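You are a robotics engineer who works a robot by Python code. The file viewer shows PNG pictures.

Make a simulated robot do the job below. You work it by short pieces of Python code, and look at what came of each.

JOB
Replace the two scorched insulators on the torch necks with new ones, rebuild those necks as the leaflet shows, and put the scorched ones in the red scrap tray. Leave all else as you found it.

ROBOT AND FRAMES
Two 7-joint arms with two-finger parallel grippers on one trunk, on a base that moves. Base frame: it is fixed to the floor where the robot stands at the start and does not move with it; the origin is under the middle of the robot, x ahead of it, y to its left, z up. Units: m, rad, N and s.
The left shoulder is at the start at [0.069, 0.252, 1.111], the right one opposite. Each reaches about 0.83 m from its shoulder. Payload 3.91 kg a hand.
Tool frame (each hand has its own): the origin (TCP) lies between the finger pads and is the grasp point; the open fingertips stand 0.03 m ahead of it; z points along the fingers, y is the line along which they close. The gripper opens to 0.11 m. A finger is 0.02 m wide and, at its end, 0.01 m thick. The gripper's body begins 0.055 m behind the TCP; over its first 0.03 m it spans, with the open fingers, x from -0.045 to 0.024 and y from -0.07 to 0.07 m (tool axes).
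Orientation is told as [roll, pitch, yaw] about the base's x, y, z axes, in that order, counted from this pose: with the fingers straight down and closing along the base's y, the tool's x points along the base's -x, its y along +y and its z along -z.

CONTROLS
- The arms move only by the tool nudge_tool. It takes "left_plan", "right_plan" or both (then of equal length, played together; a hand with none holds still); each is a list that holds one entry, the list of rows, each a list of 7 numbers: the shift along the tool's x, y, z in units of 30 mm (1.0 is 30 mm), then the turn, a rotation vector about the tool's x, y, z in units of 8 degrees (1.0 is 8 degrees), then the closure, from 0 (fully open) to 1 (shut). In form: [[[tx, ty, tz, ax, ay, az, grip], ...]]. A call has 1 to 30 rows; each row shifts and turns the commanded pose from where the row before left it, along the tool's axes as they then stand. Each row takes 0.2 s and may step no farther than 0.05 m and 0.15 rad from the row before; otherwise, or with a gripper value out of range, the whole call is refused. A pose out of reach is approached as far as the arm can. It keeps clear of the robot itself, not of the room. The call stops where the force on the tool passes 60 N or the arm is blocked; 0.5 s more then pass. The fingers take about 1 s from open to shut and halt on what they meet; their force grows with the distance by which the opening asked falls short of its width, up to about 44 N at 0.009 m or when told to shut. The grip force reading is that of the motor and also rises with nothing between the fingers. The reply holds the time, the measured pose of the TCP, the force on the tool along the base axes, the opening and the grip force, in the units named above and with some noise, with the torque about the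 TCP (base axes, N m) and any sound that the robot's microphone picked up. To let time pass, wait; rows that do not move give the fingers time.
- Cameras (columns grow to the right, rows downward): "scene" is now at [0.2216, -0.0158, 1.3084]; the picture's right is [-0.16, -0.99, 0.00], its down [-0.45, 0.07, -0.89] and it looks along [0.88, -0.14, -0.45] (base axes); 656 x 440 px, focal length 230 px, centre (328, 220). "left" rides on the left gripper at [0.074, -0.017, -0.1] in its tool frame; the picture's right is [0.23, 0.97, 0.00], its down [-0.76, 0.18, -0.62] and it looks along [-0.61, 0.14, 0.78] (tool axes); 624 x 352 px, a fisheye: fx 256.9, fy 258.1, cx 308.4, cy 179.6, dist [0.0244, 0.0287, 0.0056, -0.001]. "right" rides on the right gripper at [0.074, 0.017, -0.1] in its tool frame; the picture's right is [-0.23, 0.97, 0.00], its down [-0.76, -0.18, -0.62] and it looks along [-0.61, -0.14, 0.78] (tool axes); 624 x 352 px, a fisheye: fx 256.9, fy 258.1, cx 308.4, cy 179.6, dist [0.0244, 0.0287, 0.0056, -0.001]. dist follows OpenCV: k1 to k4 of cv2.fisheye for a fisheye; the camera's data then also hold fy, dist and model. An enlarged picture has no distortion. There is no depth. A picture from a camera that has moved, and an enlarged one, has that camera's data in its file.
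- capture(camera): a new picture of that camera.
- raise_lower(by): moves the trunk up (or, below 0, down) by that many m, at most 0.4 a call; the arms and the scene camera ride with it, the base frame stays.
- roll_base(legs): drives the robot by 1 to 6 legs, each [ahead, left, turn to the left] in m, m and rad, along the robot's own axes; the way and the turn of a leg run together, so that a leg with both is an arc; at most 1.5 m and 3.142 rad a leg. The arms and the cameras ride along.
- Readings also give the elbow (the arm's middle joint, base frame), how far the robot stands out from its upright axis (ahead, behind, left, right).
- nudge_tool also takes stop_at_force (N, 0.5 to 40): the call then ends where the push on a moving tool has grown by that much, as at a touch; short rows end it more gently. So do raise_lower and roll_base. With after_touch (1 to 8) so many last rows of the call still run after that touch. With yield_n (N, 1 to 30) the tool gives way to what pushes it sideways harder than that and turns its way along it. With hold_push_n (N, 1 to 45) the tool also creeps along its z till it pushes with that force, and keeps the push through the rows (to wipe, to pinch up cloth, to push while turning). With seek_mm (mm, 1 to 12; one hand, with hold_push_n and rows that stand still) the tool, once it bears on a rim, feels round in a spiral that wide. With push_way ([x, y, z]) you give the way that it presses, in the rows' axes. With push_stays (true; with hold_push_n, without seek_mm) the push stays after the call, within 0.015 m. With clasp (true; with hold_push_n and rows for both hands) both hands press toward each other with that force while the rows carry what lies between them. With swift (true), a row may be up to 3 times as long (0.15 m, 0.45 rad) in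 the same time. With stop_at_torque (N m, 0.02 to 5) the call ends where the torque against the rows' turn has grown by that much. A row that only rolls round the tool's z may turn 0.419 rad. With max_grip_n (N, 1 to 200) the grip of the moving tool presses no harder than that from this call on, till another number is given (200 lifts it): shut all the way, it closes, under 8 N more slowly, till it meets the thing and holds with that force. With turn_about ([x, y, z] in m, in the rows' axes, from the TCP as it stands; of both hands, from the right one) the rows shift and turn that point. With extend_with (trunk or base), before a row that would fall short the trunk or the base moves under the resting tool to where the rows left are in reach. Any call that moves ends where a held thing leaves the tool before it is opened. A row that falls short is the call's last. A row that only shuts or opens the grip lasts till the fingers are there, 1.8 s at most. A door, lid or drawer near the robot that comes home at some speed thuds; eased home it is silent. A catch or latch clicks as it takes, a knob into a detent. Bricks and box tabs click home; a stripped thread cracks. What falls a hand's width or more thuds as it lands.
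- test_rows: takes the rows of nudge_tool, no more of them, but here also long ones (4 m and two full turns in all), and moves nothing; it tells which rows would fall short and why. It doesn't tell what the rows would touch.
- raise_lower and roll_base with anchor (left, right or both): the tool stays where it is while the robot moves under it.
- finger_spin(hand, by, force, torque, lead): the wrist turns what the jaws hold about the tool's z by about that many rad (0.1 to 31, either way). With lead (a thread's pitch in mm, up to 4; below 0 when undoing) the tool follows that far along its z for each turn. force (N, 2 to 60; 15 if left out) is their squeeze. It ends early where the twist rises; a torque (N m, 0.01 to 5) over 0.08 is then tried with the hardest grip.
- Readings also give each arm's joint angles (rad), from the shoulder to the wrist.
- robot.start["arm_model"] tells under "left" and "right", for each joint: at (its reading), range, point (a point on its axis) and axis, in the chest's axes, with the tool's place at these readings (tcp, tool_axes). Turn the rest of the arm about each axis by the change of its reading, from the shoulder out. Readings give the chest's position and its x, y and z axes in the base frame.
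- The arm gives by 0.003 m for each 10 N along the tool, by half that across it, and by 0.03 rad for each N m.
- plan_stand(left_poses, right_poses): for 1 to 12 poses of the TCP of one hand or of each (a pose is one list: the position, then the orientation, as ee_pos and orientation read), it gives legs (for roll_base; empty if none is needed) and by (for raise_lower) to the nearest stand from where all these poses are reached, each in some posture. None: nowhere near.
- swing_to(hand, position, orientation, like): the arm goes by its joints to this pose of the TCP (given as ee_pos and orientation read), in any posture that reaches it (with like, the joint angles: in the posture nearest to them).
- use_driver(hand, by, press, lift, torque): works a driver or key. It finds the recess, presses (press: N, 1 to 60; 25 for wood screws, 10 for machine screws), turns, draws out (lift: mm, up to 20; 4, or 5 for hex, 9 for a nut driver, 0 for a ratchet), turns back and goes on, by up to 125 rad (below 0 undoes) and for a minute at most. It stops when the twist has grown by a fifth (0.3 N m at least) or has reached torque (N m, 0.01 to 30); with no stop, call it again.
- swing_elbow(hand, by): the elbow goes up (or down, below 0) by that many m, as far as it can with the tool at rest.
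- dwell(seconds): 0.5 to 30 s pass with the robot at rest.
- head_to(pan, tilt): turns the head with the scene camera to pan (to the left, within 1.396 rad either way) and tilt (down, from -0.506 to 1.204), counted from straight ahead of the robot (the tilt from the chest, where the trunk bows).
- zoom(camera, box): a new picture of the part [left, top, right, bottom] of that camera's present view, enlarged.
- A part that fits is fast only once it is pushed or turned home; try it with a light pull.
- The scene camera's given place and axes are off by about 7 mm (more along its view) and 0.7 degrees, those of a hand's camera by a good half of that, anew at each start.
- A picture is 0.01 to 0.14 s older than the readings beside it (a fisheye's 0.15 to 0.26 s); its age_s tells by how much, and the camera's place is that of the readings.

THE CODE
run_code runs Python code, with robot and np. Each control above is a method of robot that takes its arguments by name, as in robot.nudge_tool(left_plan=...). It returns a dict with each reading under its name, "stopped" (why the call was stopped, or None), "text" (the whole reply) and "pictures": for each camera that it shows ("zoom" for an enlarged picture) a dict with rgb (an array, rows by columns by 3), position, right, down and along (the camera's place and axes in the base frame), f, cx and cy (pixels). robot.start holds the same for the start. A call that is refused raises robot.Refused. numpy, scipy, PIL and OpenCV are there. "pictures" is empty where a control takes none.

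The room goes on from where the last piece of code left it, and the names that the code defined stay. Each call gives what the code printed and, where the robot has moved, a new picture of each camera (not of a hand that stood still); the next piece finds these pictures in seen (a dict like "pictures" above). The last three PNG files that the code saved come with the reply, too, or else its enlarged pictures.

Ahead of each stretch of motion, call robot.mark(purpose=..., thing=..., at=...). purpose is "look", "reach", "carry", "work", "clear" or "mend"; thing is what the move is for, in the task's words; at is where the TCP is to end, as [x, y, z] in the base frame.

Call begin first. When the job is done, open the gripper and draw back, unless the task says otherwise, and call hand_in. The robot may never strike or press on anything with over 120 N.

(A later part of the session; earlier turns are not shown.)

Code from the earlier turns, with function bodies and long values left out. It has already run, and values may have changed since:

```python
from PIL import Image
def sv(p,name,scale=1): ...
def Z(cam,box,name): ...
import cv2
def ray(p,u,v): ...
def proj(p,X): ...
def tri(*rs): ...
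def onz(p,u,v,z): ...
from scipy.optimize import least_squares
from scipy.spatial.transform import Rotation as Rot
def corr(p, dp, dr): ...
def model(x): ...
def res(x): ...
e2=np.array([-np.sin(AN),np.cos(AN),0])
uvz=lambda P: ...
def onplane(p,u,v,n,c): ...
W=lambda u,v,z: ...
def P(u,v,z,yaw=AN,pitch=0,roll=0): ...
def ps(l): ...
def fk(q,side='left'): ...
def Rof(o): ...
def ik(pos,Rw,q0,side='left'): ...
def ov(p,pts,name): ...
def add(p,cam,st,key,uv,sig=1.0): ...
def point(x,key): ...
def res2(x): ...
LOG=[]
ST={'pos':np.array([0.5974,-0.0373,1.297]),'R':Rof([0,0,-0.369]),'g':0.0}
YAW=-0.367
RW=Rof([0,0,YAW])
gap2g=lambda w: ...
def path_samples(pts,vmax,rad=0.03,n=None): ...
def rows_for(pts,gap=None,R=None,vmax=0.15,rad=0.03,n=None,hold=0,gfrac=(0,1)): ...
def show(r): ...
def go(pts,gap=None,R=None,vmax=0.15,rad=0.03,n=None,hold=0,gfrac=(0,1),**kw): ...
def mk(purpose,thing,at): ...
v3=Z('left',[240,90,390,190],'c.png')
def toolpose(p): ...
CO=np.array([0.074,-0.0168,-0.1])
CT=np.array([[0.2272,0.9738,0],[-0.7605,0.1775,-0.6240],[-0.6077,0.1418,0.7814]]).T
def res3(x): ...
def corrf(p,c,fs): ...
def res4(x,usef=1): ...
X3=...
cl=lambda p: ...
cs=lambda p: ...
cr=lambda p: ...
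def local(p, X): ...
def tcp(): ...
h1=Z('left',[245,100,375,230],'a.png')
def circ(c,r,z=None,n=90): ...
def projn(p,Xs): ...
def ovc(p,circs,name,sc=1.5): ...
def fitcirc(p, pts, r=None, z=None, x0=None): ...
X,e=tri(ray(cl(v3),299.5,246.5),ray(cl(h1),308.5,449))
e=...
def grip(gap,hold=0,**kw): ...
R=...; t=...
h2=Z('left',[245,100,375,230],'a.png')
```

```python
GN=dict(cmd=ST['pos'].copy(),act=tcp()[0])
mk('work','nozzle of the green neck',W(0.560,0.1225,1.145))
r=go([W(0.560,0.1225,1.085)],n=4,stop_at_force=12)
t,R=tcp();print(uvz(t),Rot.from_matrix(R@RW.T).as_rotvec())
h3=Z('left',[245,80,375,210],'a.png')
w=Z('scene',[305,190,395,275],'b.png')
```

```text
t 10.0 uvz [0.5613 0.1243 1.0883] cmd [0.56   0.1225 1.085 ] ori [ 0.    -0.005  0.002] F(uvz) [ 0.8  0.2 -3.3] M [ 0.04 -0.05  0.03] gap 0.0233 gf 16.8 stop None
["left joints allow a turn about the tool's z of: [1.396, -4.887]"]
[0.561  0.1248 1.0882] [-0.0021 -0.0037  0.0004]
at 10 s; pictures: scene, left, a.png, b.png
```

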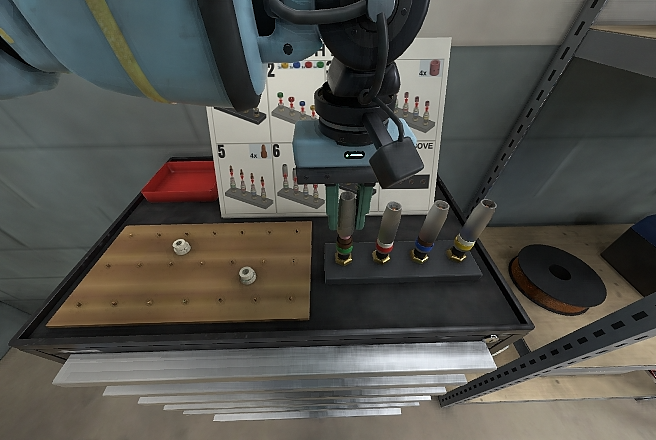

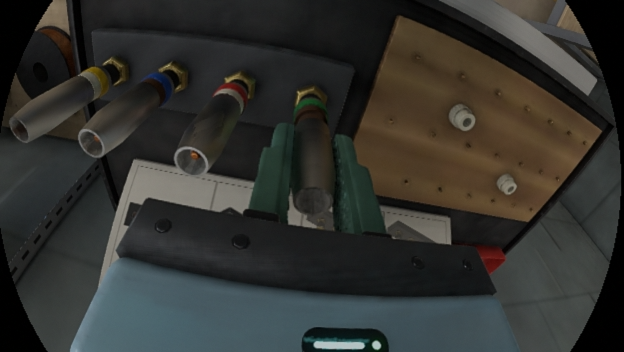

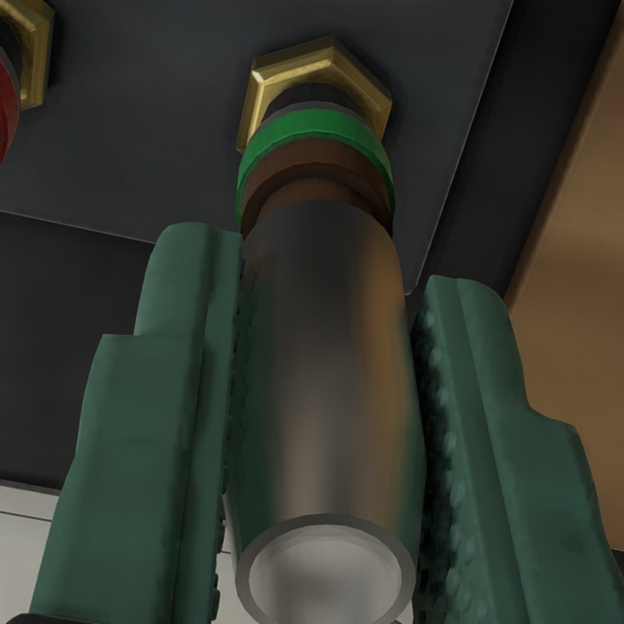

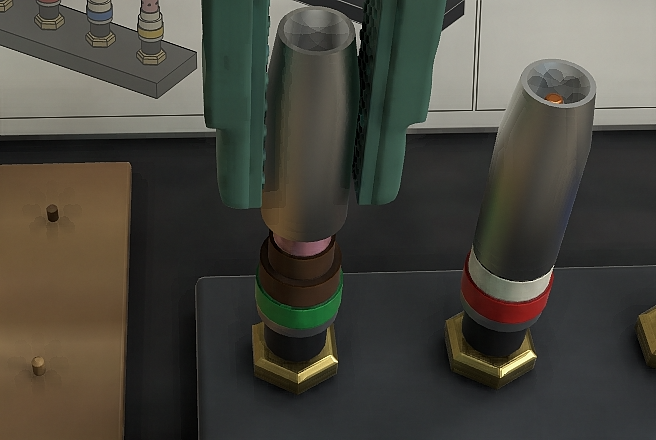

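```python
for r in LOG: print(r['time_s'],r['left_joint angles'],r['left_elbow'],r['chest position'],r['chest axes'][0],r['left_ee_pos'],r['left_wrist_force'])
t,R=tcp();print(uvz(t),Rot.from_matrix(R@RW.T).as_rotvec())
```

```text
5.3 [2.635, 0.131, -1.548, 1.518, -1.021, 1.688, -1.712] [0.6121, 0.2171, 1.2906] [0.2343, 0.0753, 1.1213] [0.816, -0.3167, -0.4836] [0.5683, -0.0855, 1.1499] [0.3, -0.4, -0.3]
6.9 [2.543, 0.162, -1.646, 1.67, -1.117, 1.534, -1.658] [0.6307, 0.2195, 1.2553] [0.2343, 0.0753, 1.121] [0.8158, -0.3166, -0.4839] [0.5703, -0.0831, 1.0712] [0.4, -0.7, 0.2]
7.5 [2.543, 0.157, -1.644, 1.669, -1.117, 1.534, -1.655] [0.6263, 0.218, 1.2596] [0.2343, 0.0752, 1.121] [0.8158, -0.3166, -0.4839] [0.5679, -0.0851, 1.0707] [0.6, -0.5, 0.4]
8.7 [2.543, 0.157, -1.644, 1.669, -1.117, 1.534, -1.653] [0.6263, 0.218, 1.2596] [0.2343, 0.0753, 1.121] [0.8158, -0.3166, -0.4839] [0.5678, -0.085, 1.0707] [-0.4, 0.1, 0.3]
10.0 [2.562, 0.155, -1.62, 1.642, -1.094, 1.567, -1.665] [0.6272, 0.2162, 1.2646] [0.2343, 0.0753, 1.1211] [0.8159, -0.3166, -0.4838] [0.5687, -0.0843, 1.0883] [0.8, -0.1, -3.3]
[0.561  0.1248 1.0882] [-0.0021 -0.0037  0.0004]
at 10 s; pictures: none, as the robot has not moved
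```

```python
r=go([W(0.560,0.1220,1.146)],vmax=0.07,hold=2)
t,R=tcp();print(uvz(t),Rot.from_matrix(R@RW.T).as_rotvec())
h4=Z('left',[260,60,370,170],'a.png')
w=Z('scene',[305,180,395,275],'b.png')
h5=Z('left',[370,40,480,190],'c.png')
```

```text
t 11.9 uvz [0.5615 0.1227 1.1459] cmd [0.56  0.122 1.146] ori [ 0.002 -0.002 -0.002] F(uvz) [-0.8 -0.2 -0.1] M [ 0.03 -0.01  0.04] gap 0.0233 gf 16.5 stop None
["left joints allow a turn about the tool's z of: [1.396, -4.887]", 'heard: pop']
[0.5606 0.1226 1.145 ] [ 0.001  -0.0035  0.0011]
at 12 s; pictures: scene, left, a.png, b.png, c.png
```

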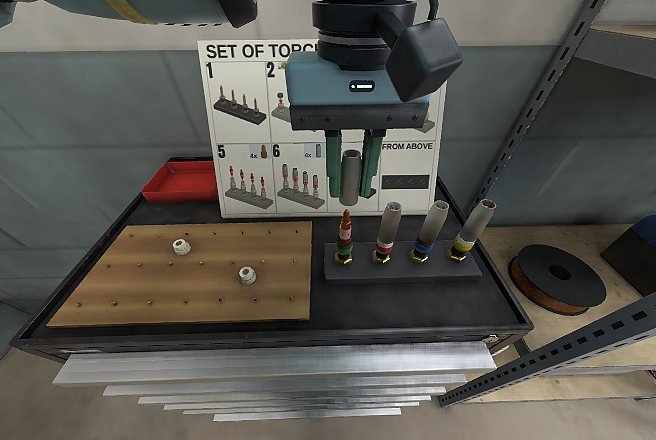

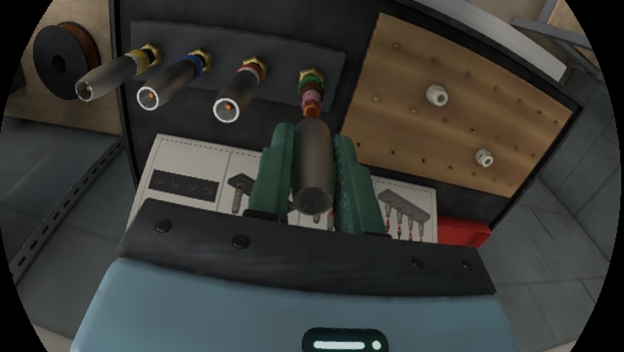

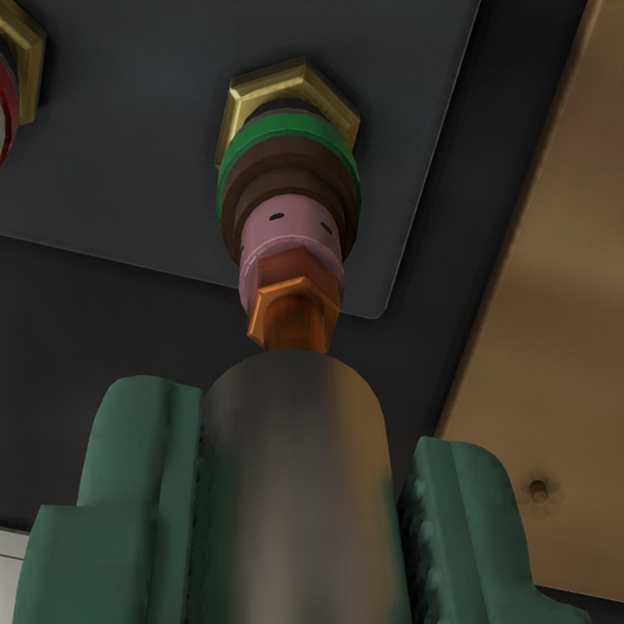

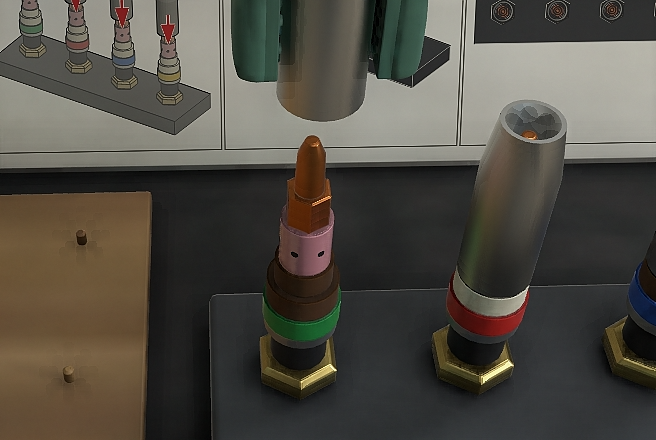

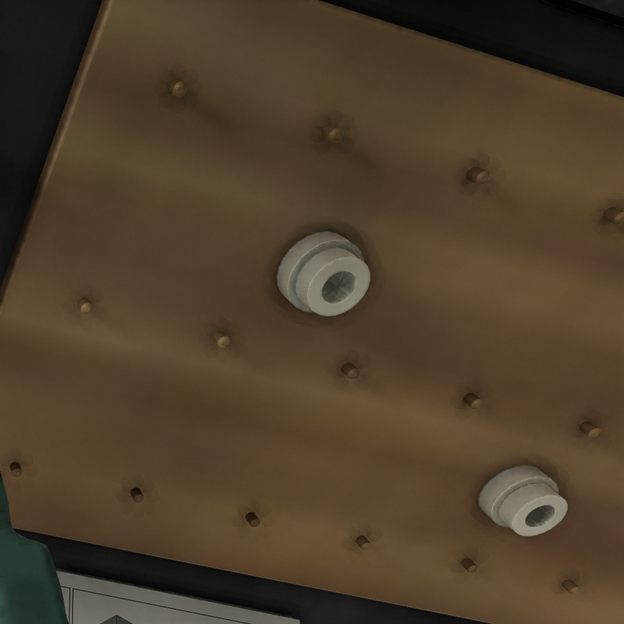

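```python
w2=Z('scene',[322,200,368,272],'a.png');print(w2['rgb'].shape)
w3=Z('scene',[225,255,305,310],'b.png')
G=W(0.5616,0.1235,1.0888)
print(proj(cs(w),W(0.5616,0.0635,1.0888)))
Gs=point(X3,('neck',0));print(uvz(Gs))
for z in np.arange(1.0,1.091,0.01): print(round(z,3),proj(cs(w2),[Gs[0],Gs[1],z]).round(1),proj(cl(h4),[G[0],G[1],z]).round(1))
```

```text
(440, 656, 3)
[533.7884 121.7495]
[0.5624 0.1235 1.0886]
1.0 [320.7 305.3] [285.7 161.7]
1.01 [322.5 280.6] [286.4 180.4]
1.02 [324.5 254.9] [287.1 200.4]
1.03 [326.5 228. ] [287.9 221.8]
1.04 [328.7 200. ] [288.7 244.7]
1.05 [330.9 170.7] [289.6 269.5]
1.06 [333.2 140. ] [290.6 296.1]
1.07 [335.7 107.9] [291.6 325. ]
1.08 [338.2  74.2] [292.7 356.4]
1.09 [340.9  38.9] [293.9 390.5]
at 12 s; pictures: a.png, b.png
```

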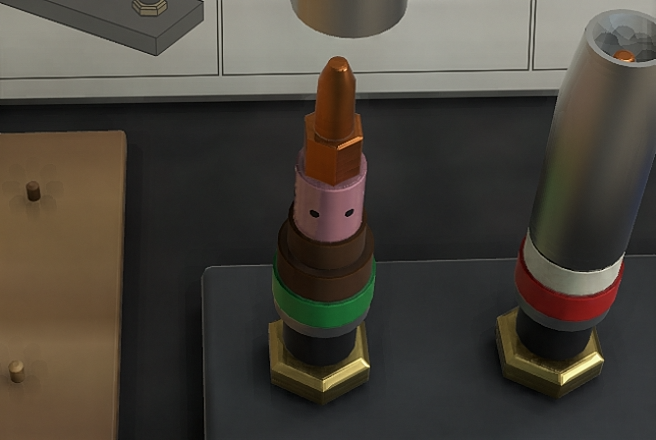

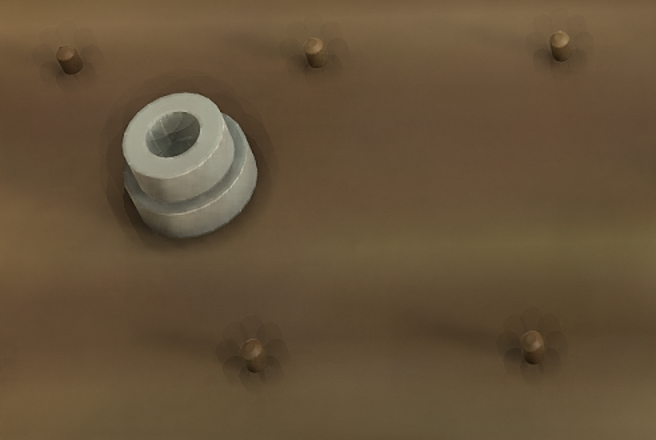

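```python
def hz(p,G,u,v,r):
    dv=G-p['position'];dv[2]=0;dv/=np.linalg.norm(dv);return onplane(p,u,v,dv,G@dv-r)[2]
def wid(p,G,ul,ur,v):
    dv=G-p['position'];dv[2]=0;dv/=np.linalg.norm(dv);return np.linalg.norm(onplane(p,ul,v,dv,G@dv)-onplane(p,ur,v,dv,G@dv))
for nm,(u,v,r_) in dict(ringbot=(322,327,.0125),insbot=(324,302,.0113),flangetop=(325,277,.0113),instop=(326,250,.0085),difbot=(327,242,.0072),diftop=(331,190,.0072),hexbot=(333,184,.0062),hextop=(335,149,.0062),tiptop=(338,60,0)).items(): print(nm,hz(cs(w2),Gs,u,v,r_).round(4))
for nm,a in dict(ring=(272,376,270),flange=(278,374,240),step=(289,365,220),dif=(295,366,175),hex=(304,363,125),tip=(315,355,105)).items():print(nm,wid(cs(w2),Gs,*a).round(4))
A_=point(X3,('A',))
print(fitcirc(cs(w3),[(122,145),(226,127),(183,93),(163,180)],z=A_[2],x0=A_),fitcirc(cs(w3),[(146,140),(200,129),(178,112),(168,157)],z=A_[2],x0=A_))
print('A bottom',hz(cs(w3),A_,195,237,.0113),'flange top',hz(cs(w3),A_,190,212,.0113),A_[2])
PN=W(0.6325,0.2042,0)
mk('carry','nozzle of the green neck',PN+[0,0,1.008])
r=go([PN+[0,0,1.146],PN+[0,0,1.022]],rad=0.075,vmax=0.15,hold=1)
t,R=tcp();print(uvz(t),Rot.from_matrix(R@RW.T).as_rotvec())
w=Z('scene',[255,195,335,255],'a.png')
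h6=Z('left',[260,70,370,170],'b.png')
```

```text
ringbot 1.0079
insbot 1.0162
flangetop 1.0257
instop 1.0322
difbot 1.0335
diftop 1.0515
hexbot 1.0524
hextop 1.0636
tiptop 1.0841
ring 0.0255
flange 0.023
step 0.0179
dif 0.0161
hex 0.0129
tip 0.0086
(array([0.6013, 0.0622, 0.9832]), np.float64(0.009461828774828252), np.float64(4.737930935308672e-05)) (array([0.6017, 0.0623, 0.9832]), np.float64(0.00490664496545454), np.float64(2.8554288334970562e-05))
A bottom 0.9657322321847512 flange top 0.9739171369904653 0.9831848076369799
t 14.4 uvz [0.6346 0.2037 1.0209] cmd [0.6325 0.2042 1.022 ] ori [ 0.002 -0.002 -0.002] F(uvz) [ 0.9  0.  -0.2] M [-0.01 -0.   -0.01] gap 0.0233 gf 16.8 stop None
["left joints allow a turn about the tool's z of: [1.047, -5.236]"]
[0.6352 0.2039 1.0202] [ 0.001  -0.0024 -0.0009]
at 14 s; pictures: scene, left, a.png, b.png
```

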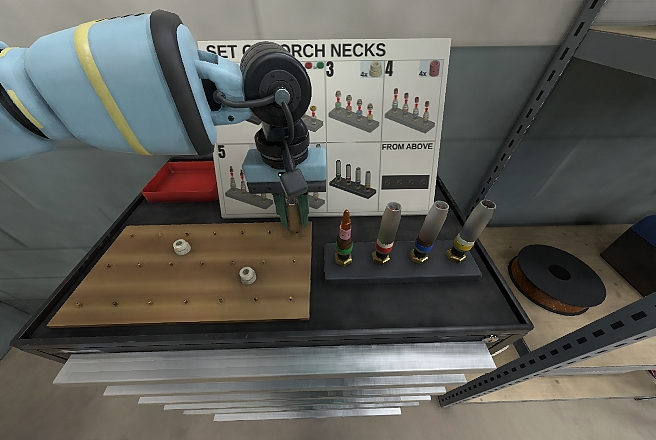

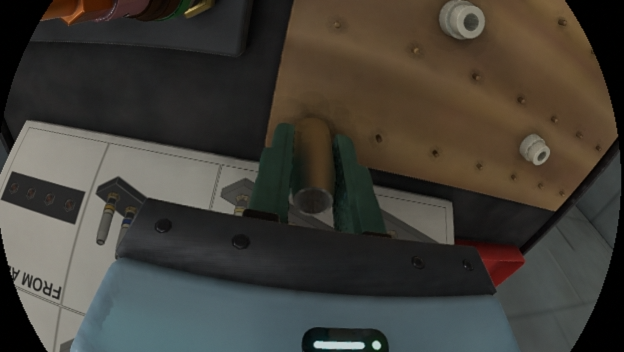

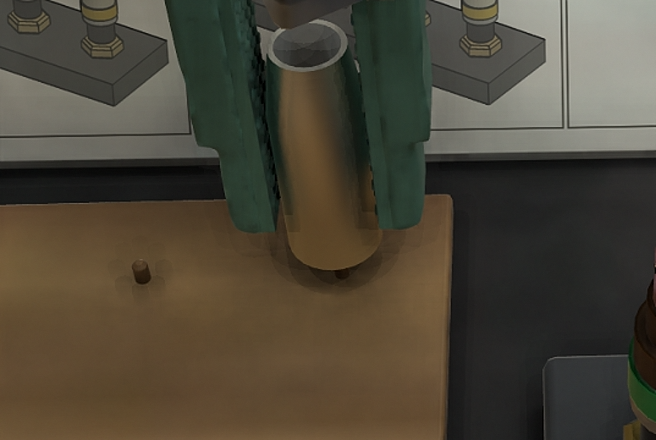

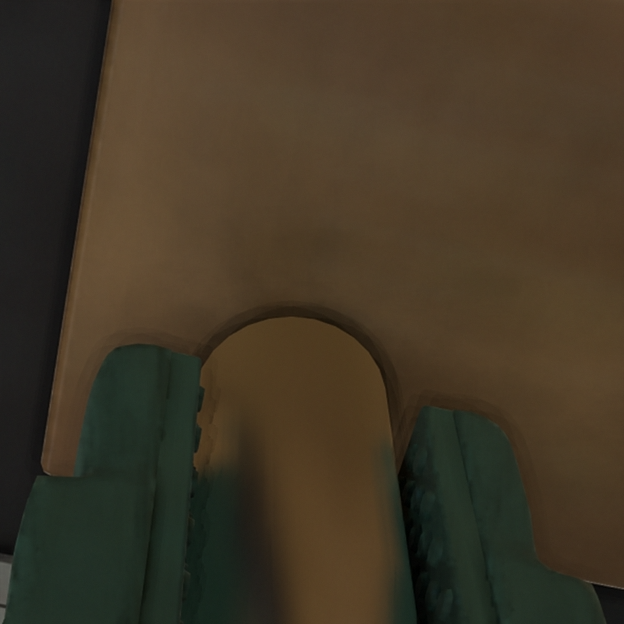

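```python
k1=Z('left',[320,0,520,170],'b.png')
mk('carry','nozzle of the green neck',PN+[0,0,1.008])
r=go([W(0.6315,0.2042,1.004)],n=6,stop_at_force=3)
t,R=tcp();print(uvz(t),Rot.from_matrix(R@RW.T).as_rotvec())
w=Z('scene',[255,195,335,255],'a.png')
k2=Z('left',[320,0,520,170],'c.png')
```

```text
t 16.0 uvz [0.6328 0.2031 1.0101] cmd [0.6315 0.2042 1.004 ] ori [ 0.002 -0.003 -0.002] F(uvz) [ 0.2 -0.6  0. ] M [ 0.   -0.06  0.01] gap 0.0233 gf 16.8 stop stopped in row 6 (left hand): the force on the tool changed by as much as was asked; the commanded pose now lies on the row's line, as far along as the tool got
["left joints allow a turn about the tool's z of: [1.047, -5.236]", "stopped in row 6 (left hand): the force on the tool changed by as much as was asked; the commanded pose now lies on the row's line, as far along as the tool got"]
[0.6338 0.2051 1.0104] [ 0.0018 -0.0034 -0.001 ]
at 16 s; pictures: scene, left, b.png, a.png, c.png
```

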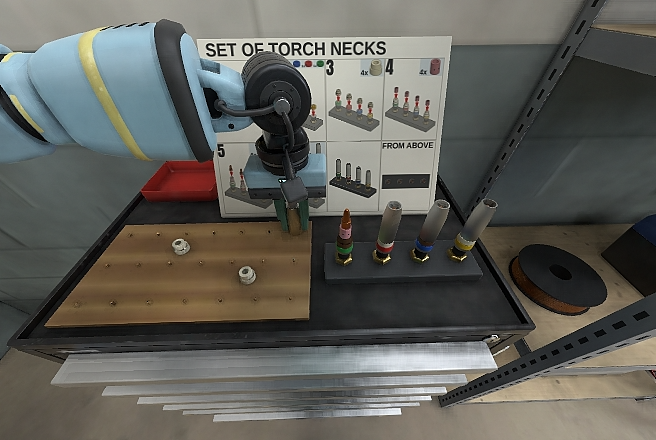

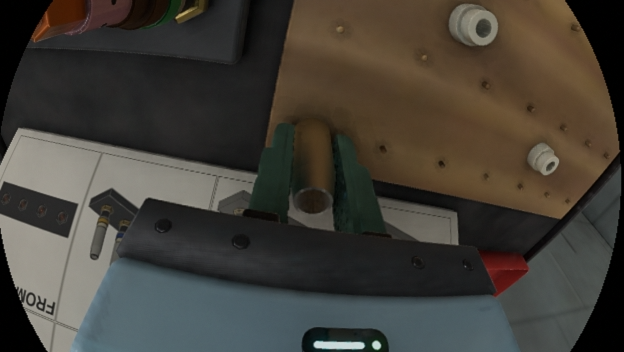

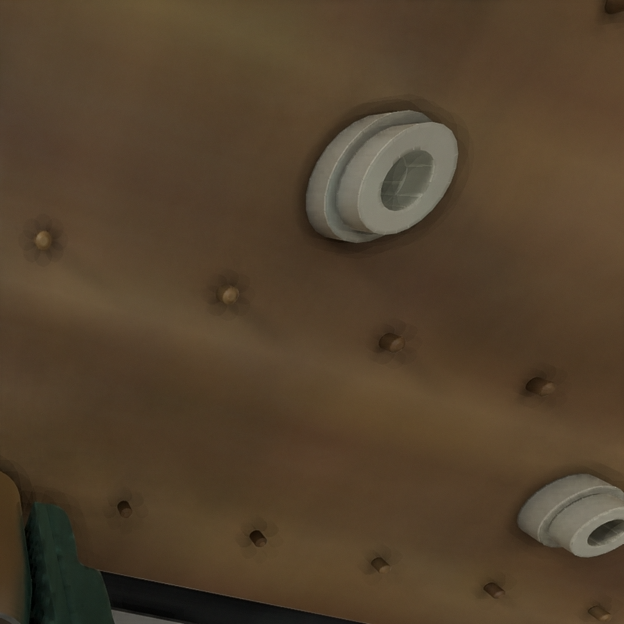

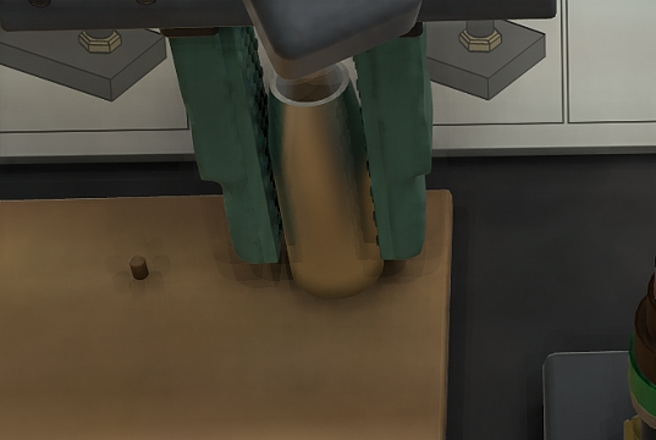

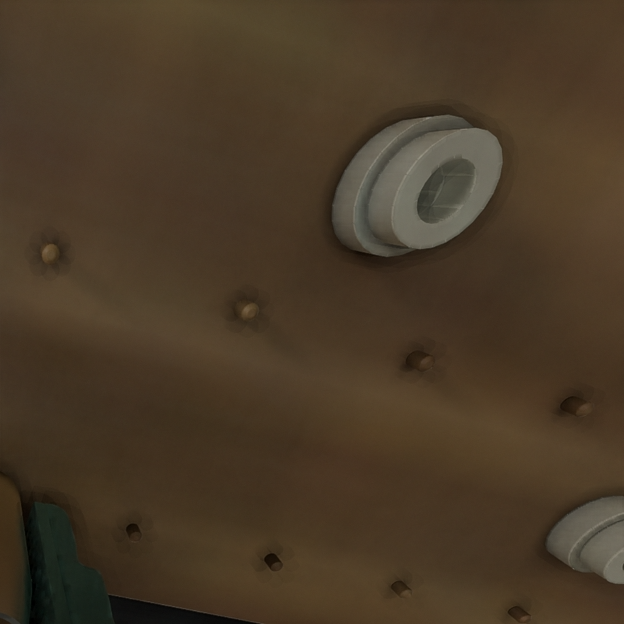

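```python
NP=dict(act=tcp()[0],cmd=W(0.6319,0.2042,1.0102));ST['pos']=NP['cmd'].copy()
for nm,(uv1,uv2) in dict(p10=((42,239),(49,253)),p11=((230,296),(250,312)),p12=((395,342),(423,361)),p21=((125,510),(134,534)),A=((408,180),(446,189))).items():
    z=0.9832 if nm=='A' else 0.9705
    print(nm,uvz(onz(cl(k1),*uv1,z)),uvz(onz(cl(k2),*uv2,z)))
mk('clear','nozzle of the green neck',W(0.6319,0.2042,1.07))
r=grip(0.034)
mk('reach','contact tip of the green neck',W(0.5605,0.1228,1.0845))
r=go([W(0.6319,0.2042,1.13),W(0.5605,0.1228,1.13),W(0.5605,0.1228,1.0845)],rad=[0.06,0.025],gap=0.024,gfrac=(0.4,0.8),vmax=0.16,hold=1)
t,R=tcp();print(uvz(t),Rot.from_matrix(R@RW.T).as_rotvec())
h7=Z('left',[265,100,355,190],'a.png')
w=Z('scene',[275,190,385,270],'b.png')
```

```text
p10 [0.5674 0.2022 0.9705] [0.5676 0.2046 0.9705]
p11 [0.5679 0.2528 0.9705] [0.568  0.2562 0.9705]
p12 [0.5676 0.302  0.9705] [0.5679 0.306  0.9705]
p21 [0.6321 0.2517 0.9705] [0.6336 0.2548 0.9705]
A [0.5393 0.2722 0.9832] [0.5387 0.2756 0.9832]
t 16.6 uvz [0.6329 0.2048 1.0095] cmd [0.6319 0.2042 1.0102] ori [ 0.002 -0.003 -0.002] F(uvz) [0.  0.  0.3] M [0.02 0.01 0.01] gap 0.0342 gf 0.1 stop None
["left joints allow a turn about the tool's z of: [1.047, -5.236]"]
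t 19.3 uvz [0.5598 0.1245 1.0849] cmd [0.5605 0.1228 1.0845] ori [ 0.004 -0.003 -0.002] F(uvz) [-1.1 -0.7  0.5] M [ 0.01  0.01 -0.02] gap 0.0235 gf 0.1 stop None
["left joints allow a turn about the tool's z of: [1.396, -4.887]"]
[0.5599 0.1258 1.0846] [ 0.0014 -0.0053 -0.0019]
at 19 s; pictures: scene, left, a.png, b.png
```

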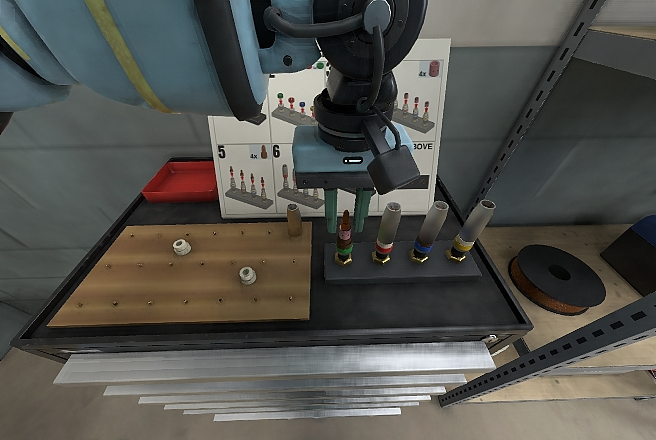

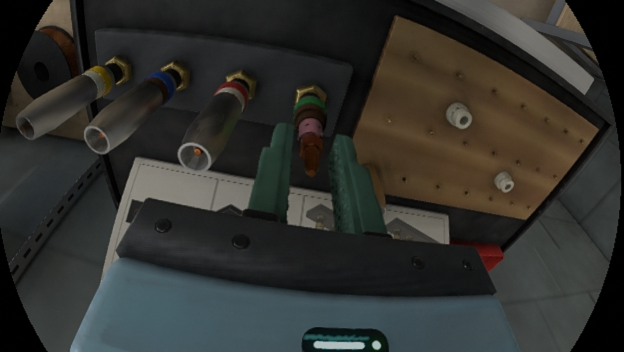

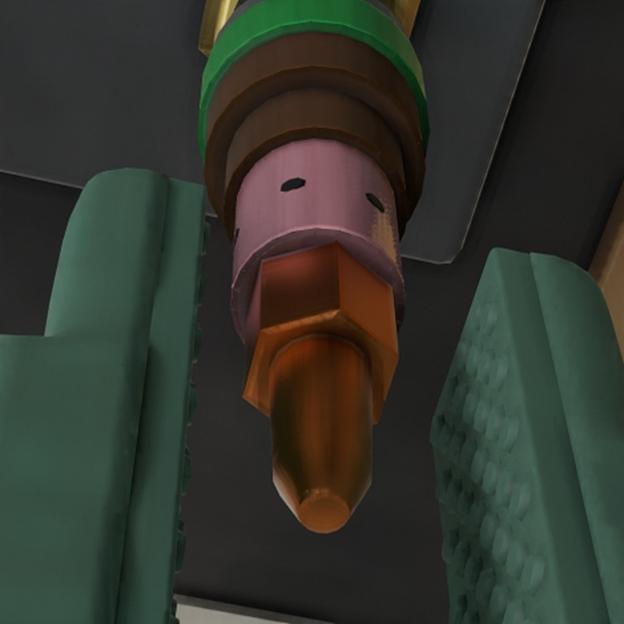

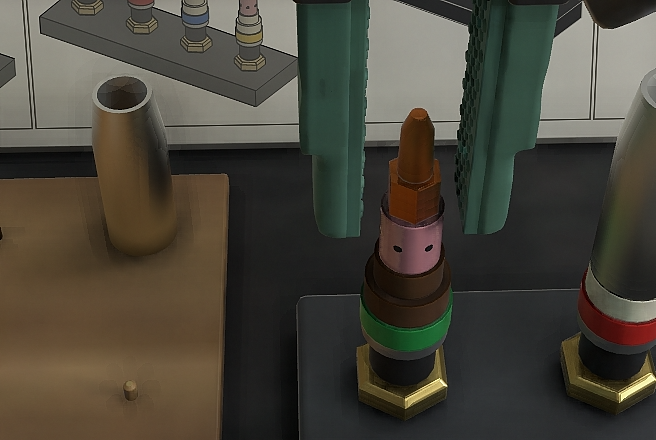

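```python
RT=Rof([0.002,-0.003,YAW-0.002])
def at(p,pos,R=None):
    R=RT if R is None else R
    q=dict(p);q['position']=np.array(pos)+R@CO;U,_,Vt=np.linalg.svd(CT);M=R@U@Vt;q['right'],q['down'],q['along']=M.T
    return cl(q)
print('pins, by commanded pose')
for nm,(uv1,uv2) in dict(p10=((42,239),(49,253)),p11=((230,296),(250,312)),p12=((395,342),(423,361)),p21=((125,510),(134,534)),A=((408,180),(446,189))).items():
    z=0.9832 if nm=='A' else 0.9705
    print(nm,uvz(onz(at(k1,W(0.6325,0.2042,1.022)),*uv1,z)),uvz(onz(at(k2,NP['cmd']),*uv2,z)))
print('green ring top front, by commanded pose / ee_pos / camera')
for nm,p,cmd,ee,uv in (('h1',h1,(0.5613,0.1245,1.07),(0.5624,0.1259,1.0712),[(232,97),(307,46),(381,100)]),('h2',h2,(0.56,0.1225,1.07),(0.5607,0.1233,1.0707),[(243,110),(320,69),(394,120)]),('h3',h3,(0.56,0.1225,1.085),(0.5613,0.1243,1.0883),[(247,185),(318,138),(388,190)]),('h4',h4,(0.56,0.122,1.146),(0.5615,0.1227,1.1459),[(226,182),(290,136),(355,185)]),('h7',h7,(0.5605,0.1228,1.0845),(0.5598,0.1245,1.0849),[(210,107),(317,32),(418,112)])):
    out=[]
    for q in (at(p,W(*cmd)),at(p,W(*ee)),cl(p)):
        f=lambda x:[np.hypot(*(onz(q,u,v,1.0162)[:2]-x))-0.0115 for u,v in uv]
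        out.append(uvz(np.r_[least_squares(f,G[:2],x_scale=.001).x,0])[:2])
    print(nm,*out)
q=at(h7,ST['pos'])
print('tip top',uvz(onz(q,323,513,1.0841)))
H=[onz(q,u,v,1.0636) for u,v in [(339,307),(258,328),(243,398),(398,355),(383,413)]]
print([uvz(h)[:2] for h in H])
```

```text
pins, by commanded pose
p10 [0.5648 0.2028 0.9705] [0.5657 0.2037 0.9705]
p11 [0.5655 0.254  0.9705] [0.5661 0.2552 0.9705]
p12 [0.5652 0.3037 0.9705] [0.5661 0.3048 0.9705]
p21 [0.6305 0.2528 0.9705] [0.6316 0.2538 0.9705]
A [0.5364 0.2737 0.9832] [0.5369 0.2745 0.9832]
green ring top front, by commanded pose / ee_pos / camera
h1 [0.5604 0.1225] [0.5619 0.124 ] [0.5625 0.1237]
h2 [0.5617 0.1227] [0.5627 0.1236] [0.5631 0.1229]
h3 [0.563  0.1233] [0.5655 0.1255] [0.5653 0.1258]
h4 [0.563  0.1239] [0.5645 0.1246] [0.5633 0.1245]
h7 [0.5623 0.1226] [0.5618 0.1244] [0.5619 0.1257]
tip top [0.5611 0.1224 1.0841]
[array([0.5551, 0.1226]), array([0.5586, 0.1165]), array([0.5658, 0.1167]), array([0.5585, 0.1286]), array([0.5645, 0.1289])]
at 19 s; pictures: none, as the robot has not moved
```

```python
def show(r):
    Pm=np.array(r['left_ee_pos']);F=np.array(r['left_wrist_force'])
    print('t',r['time_s'],'uvz',uvz(Pm),'cmd',uvz(ST['pos']),'ori',np.array(r['left_orientation'])-[0,0,YAW],'F',uvz(F).round(1),'M',uvz(np.array(r['left_moment'])).round(2),'gap',r['left_finger_gap'],'gf',r['left_grip_force'])
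    extra=[l for l in r['text'].split('\n') if not l.startswith(('left_','right_','time_s','trunk','robot x','stands','chest','head pan','left joints'))]
    if extra:print('   ',extra)
mk('reach','contact tip of the green neck',ST['pos'])
r=grip(0.0,hold=1,max_grip_n=20)
GT=dict(cmd=ST['pos'].copy())
h8=Z('left',[265,100,355,190],'a.png')
mk('work','contact tip of the green neck',W(0.5605,0.1228,1.115))
r=go([W(0.5605,0.1228,1.0945)],n=3,stop_at_force=14)
h9=Z('left',[265,100,355,190],'b.png')
w=Z('scene',[305,190,395,270],'c.png')
```

```text
t 20.6 uvz [0.5609 0.1245 1.0844] cmd [0.5605 0.1228 1.0845] ori [-0.003  0.    -0.001] F [ 1.3 -2.4  0.3] M [-0.06 -0.03  0.  ] gap 0.0132 gf 17.5
t 21.7 uvz [0.5607 0.1242 1.0903] cmd [0.5605 0.1228 1.0945] ori [ 0.002 -0.001 -0.002] F [ -0.6  -0.7 -10.6] M [ 0.   -0.01  0.01] gap 0.0134 gf 18.1
at 22 s; pictures: scene, left, a.png, b.png, c.png
```

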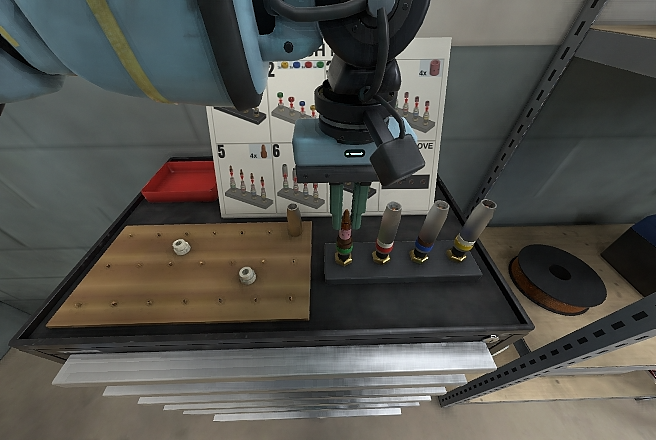

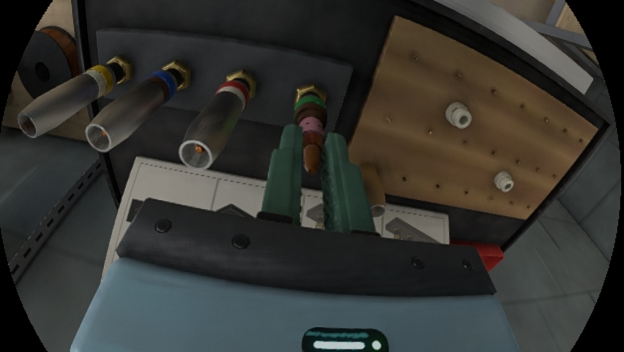

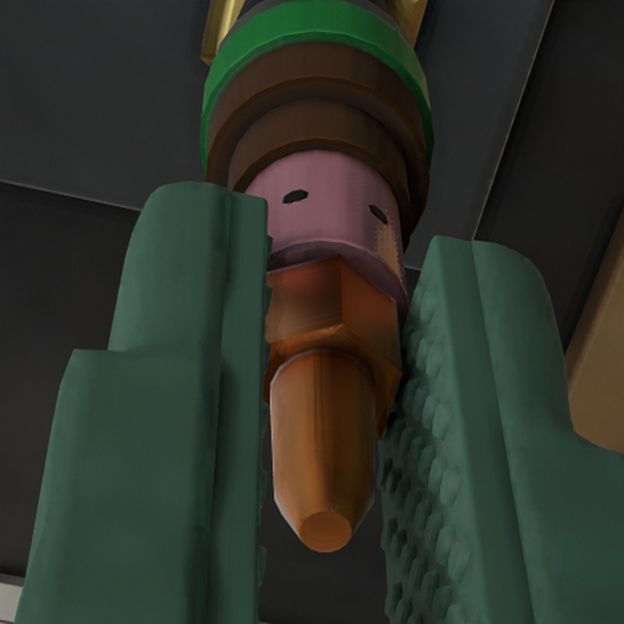

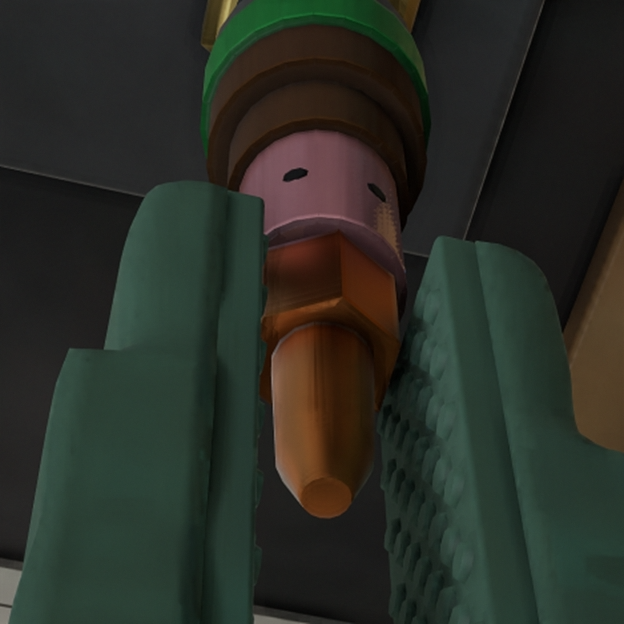

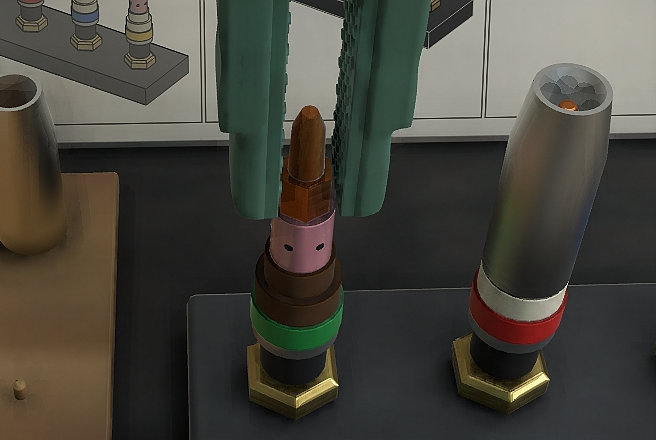

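```python
a=Z('scene',[212,140,278,212],'a.png')
b=Z('scene',[205,85,275,135],'b.png')
c=Z('right',[460,95,580,200],'c.png')
```

```text
at 22 s; pictures: a.png, b.png, c.png
```

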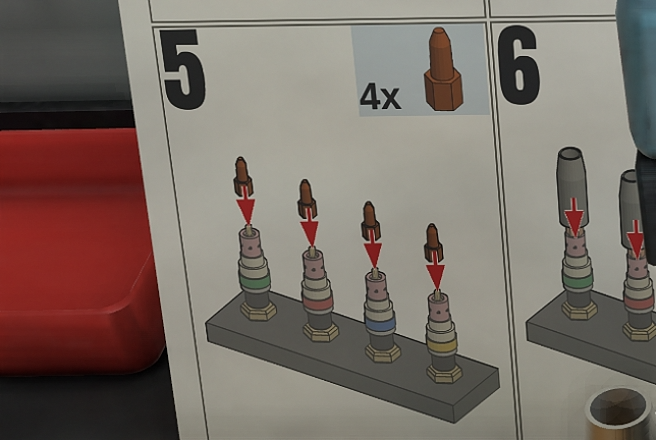

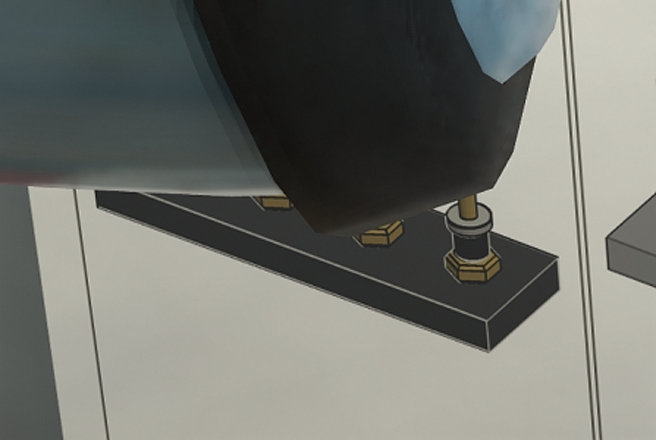

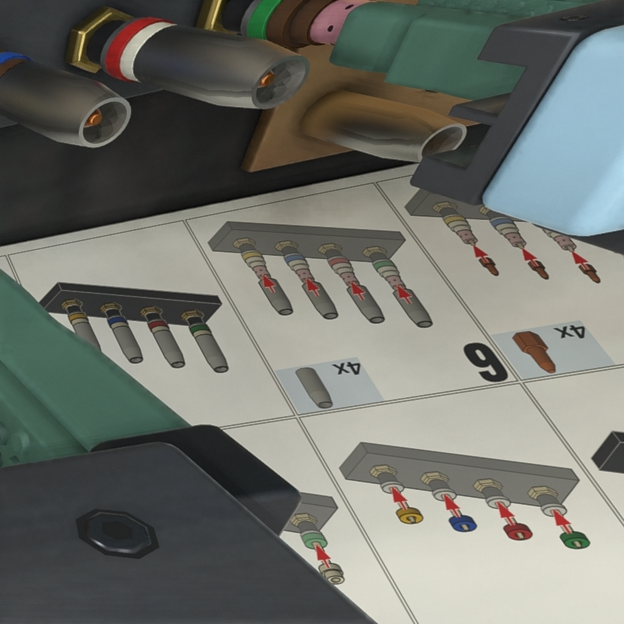

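```python
mk('reach','contact tip of the green neck',W(0.5615,0.1230,1.0845))
r=go([W(0.5615,0.1230,1.0845)],gap=0.02,gfrac=(0,0.2),n=4) if False else None
rows=[[0,0,0.003/0.03,0,0,0,gap2g(0.02)]]*1+[[0,0,0,0,0,0,gap2g(0.02)]]*2
ST['pos']=ST['pos']-[0,0,0.003];ST['g']=gap2g(0.02)
rr,p,Rc_,g1=rows_for([W(0.5615,0.1230,1.0845)],n=2)
r=robot.nudge_tool(left_plan=[rows+rr]);ST['pos']=p;show(r)
h10=Z('left',[265,100,355,190],'a.png')
q=at(h10,ST['pos'])
```

```text
t 23.1 uvz [0.5598 0.1256 1.0847] cmd [0.5615 0.123  1.0845] ori [ 0.002 -0.003 -0.002] F [-0.7 -0.2 -0.2] M [-0.01  0.01 -0.01] gap 0.0204 gf 0.1
at 23 s; pictures: scene, left, a.png
```

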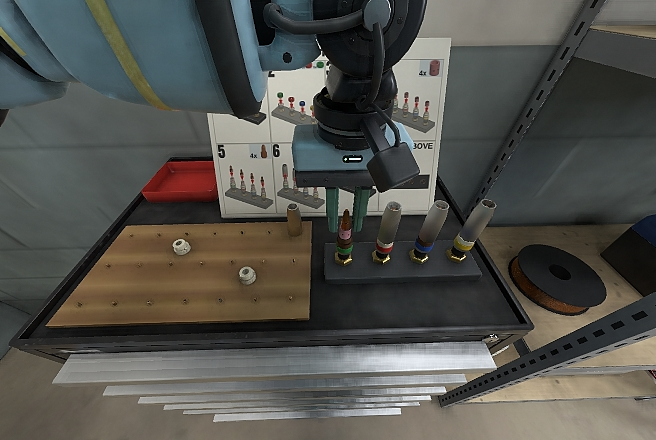

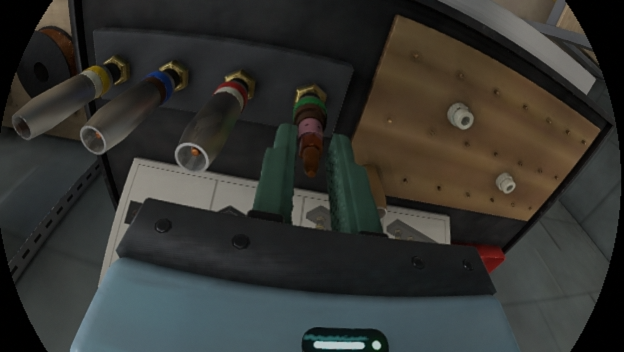

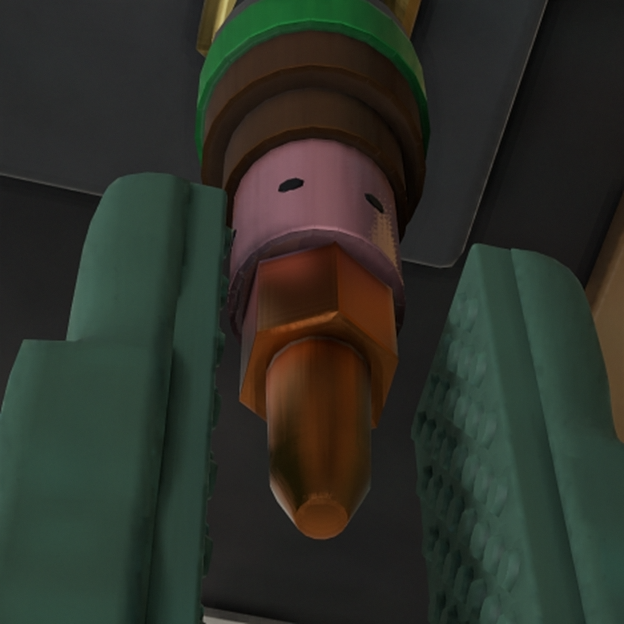

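```python
mk('work','contact tip of the green neck',ST['pos'])
r=grip(0.0,max_grip_n=35)
h11=Z('left',[265,100,355,190],'a.png')
def twist(ang,n,dz=0.0,**kw):
    g=ST['g'];rows=[[0,0,float(-dz/n/0.03),0,0,float(ang/n/np.radians(8)),g]]*n
    r=robot.nudge_tool(left_plan=[rows],**kw);LOG.append(r)
    if not r['stopped']: ST['R']=ST['R']@Rot.from_rotvec([0,0,ang]).as_matrix();ST['pos']=ST['pos']+[0,0,dz]
    show(r);return r
r=twist(-np.pi/3,6,stop_at_torque=0.5)
h12=Z('left',[265,100,355,190],'b.png')
w=Z('scene',[322,200,368,272],'c.png')
```

```text
t 23.7 uvz [0.5613 0.1234 1.0857] cmd [0.5615 0.123  1.0845] ori [-0.003 -0.001 -0.002] F [ 0.2 -3.  -0.1] M [ 0.02 -0.02  0.  ] gap 0.013 gf 29.6
t 25.3 uvz [0.5609 0.1244 1.0832] cmd [0.5615 0.123  1.0845] ori [-0.001  0.001  1.046] F [-2.9  0.4  0.3] M [-0.01 -0.   -0.12] gap 0.012 gf 26.1
at 25 s; pictures: scene, left, a.png, b.png, c.png
```

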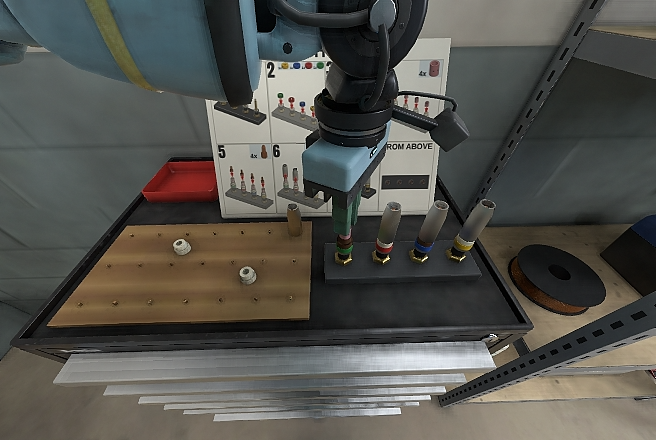

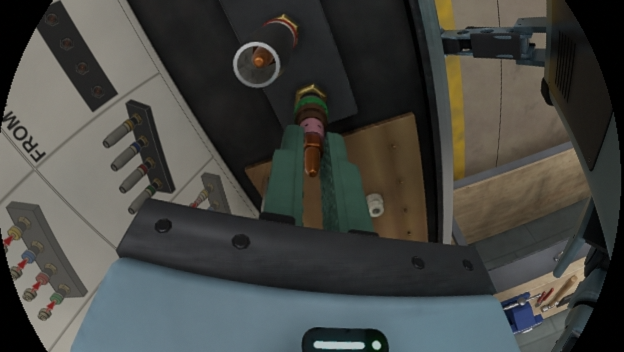

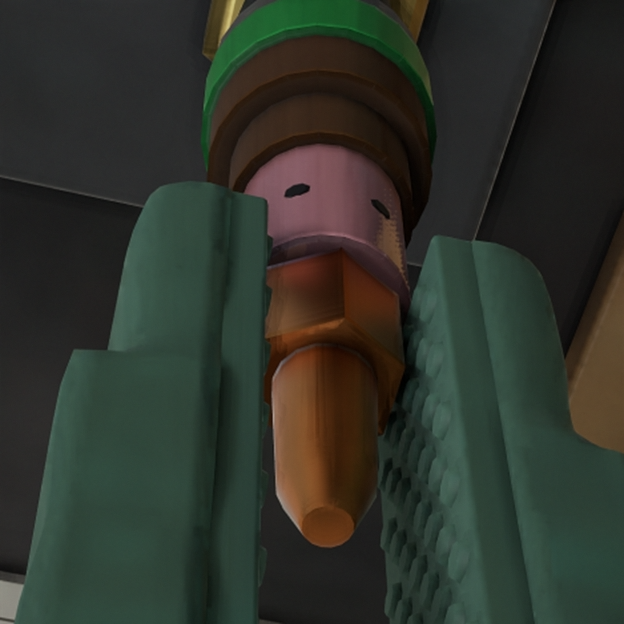

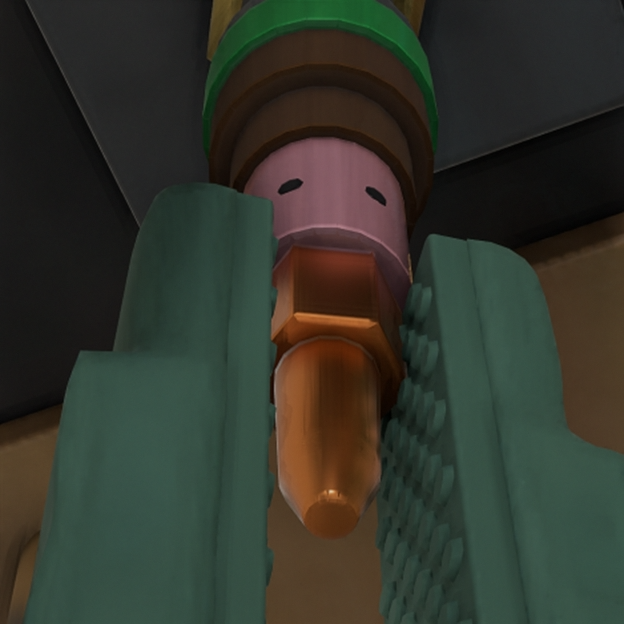

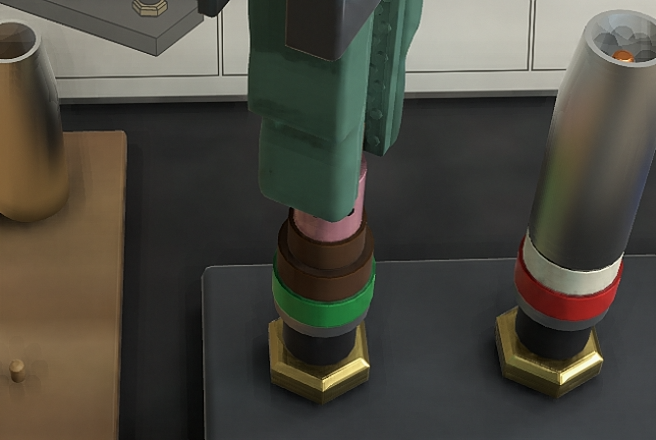

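```python
mk('work','contact tip of the green neck',ST['pos'])
r=twist(-np.pi/2,6,dz=0.001,stop_at_torque=0.5,max_grip_n=200)
h13=Z('left',[265,100,355,190],'b.png')
w=Z('scene',[322,200,368,272],'c.png')
```

```text
t 26.8 uvz [0.5606 0.1244 1.0834] cmd [0.5615 0.123  1.0855] ori [0.002 0.001 2.62 ] F [-2.  -0.  -1.6] M [ 0.   -0.03 -0.03] gap 0.0118 gf 44.2
at 27 s; pictures: scene, left, b.png, c.png
```

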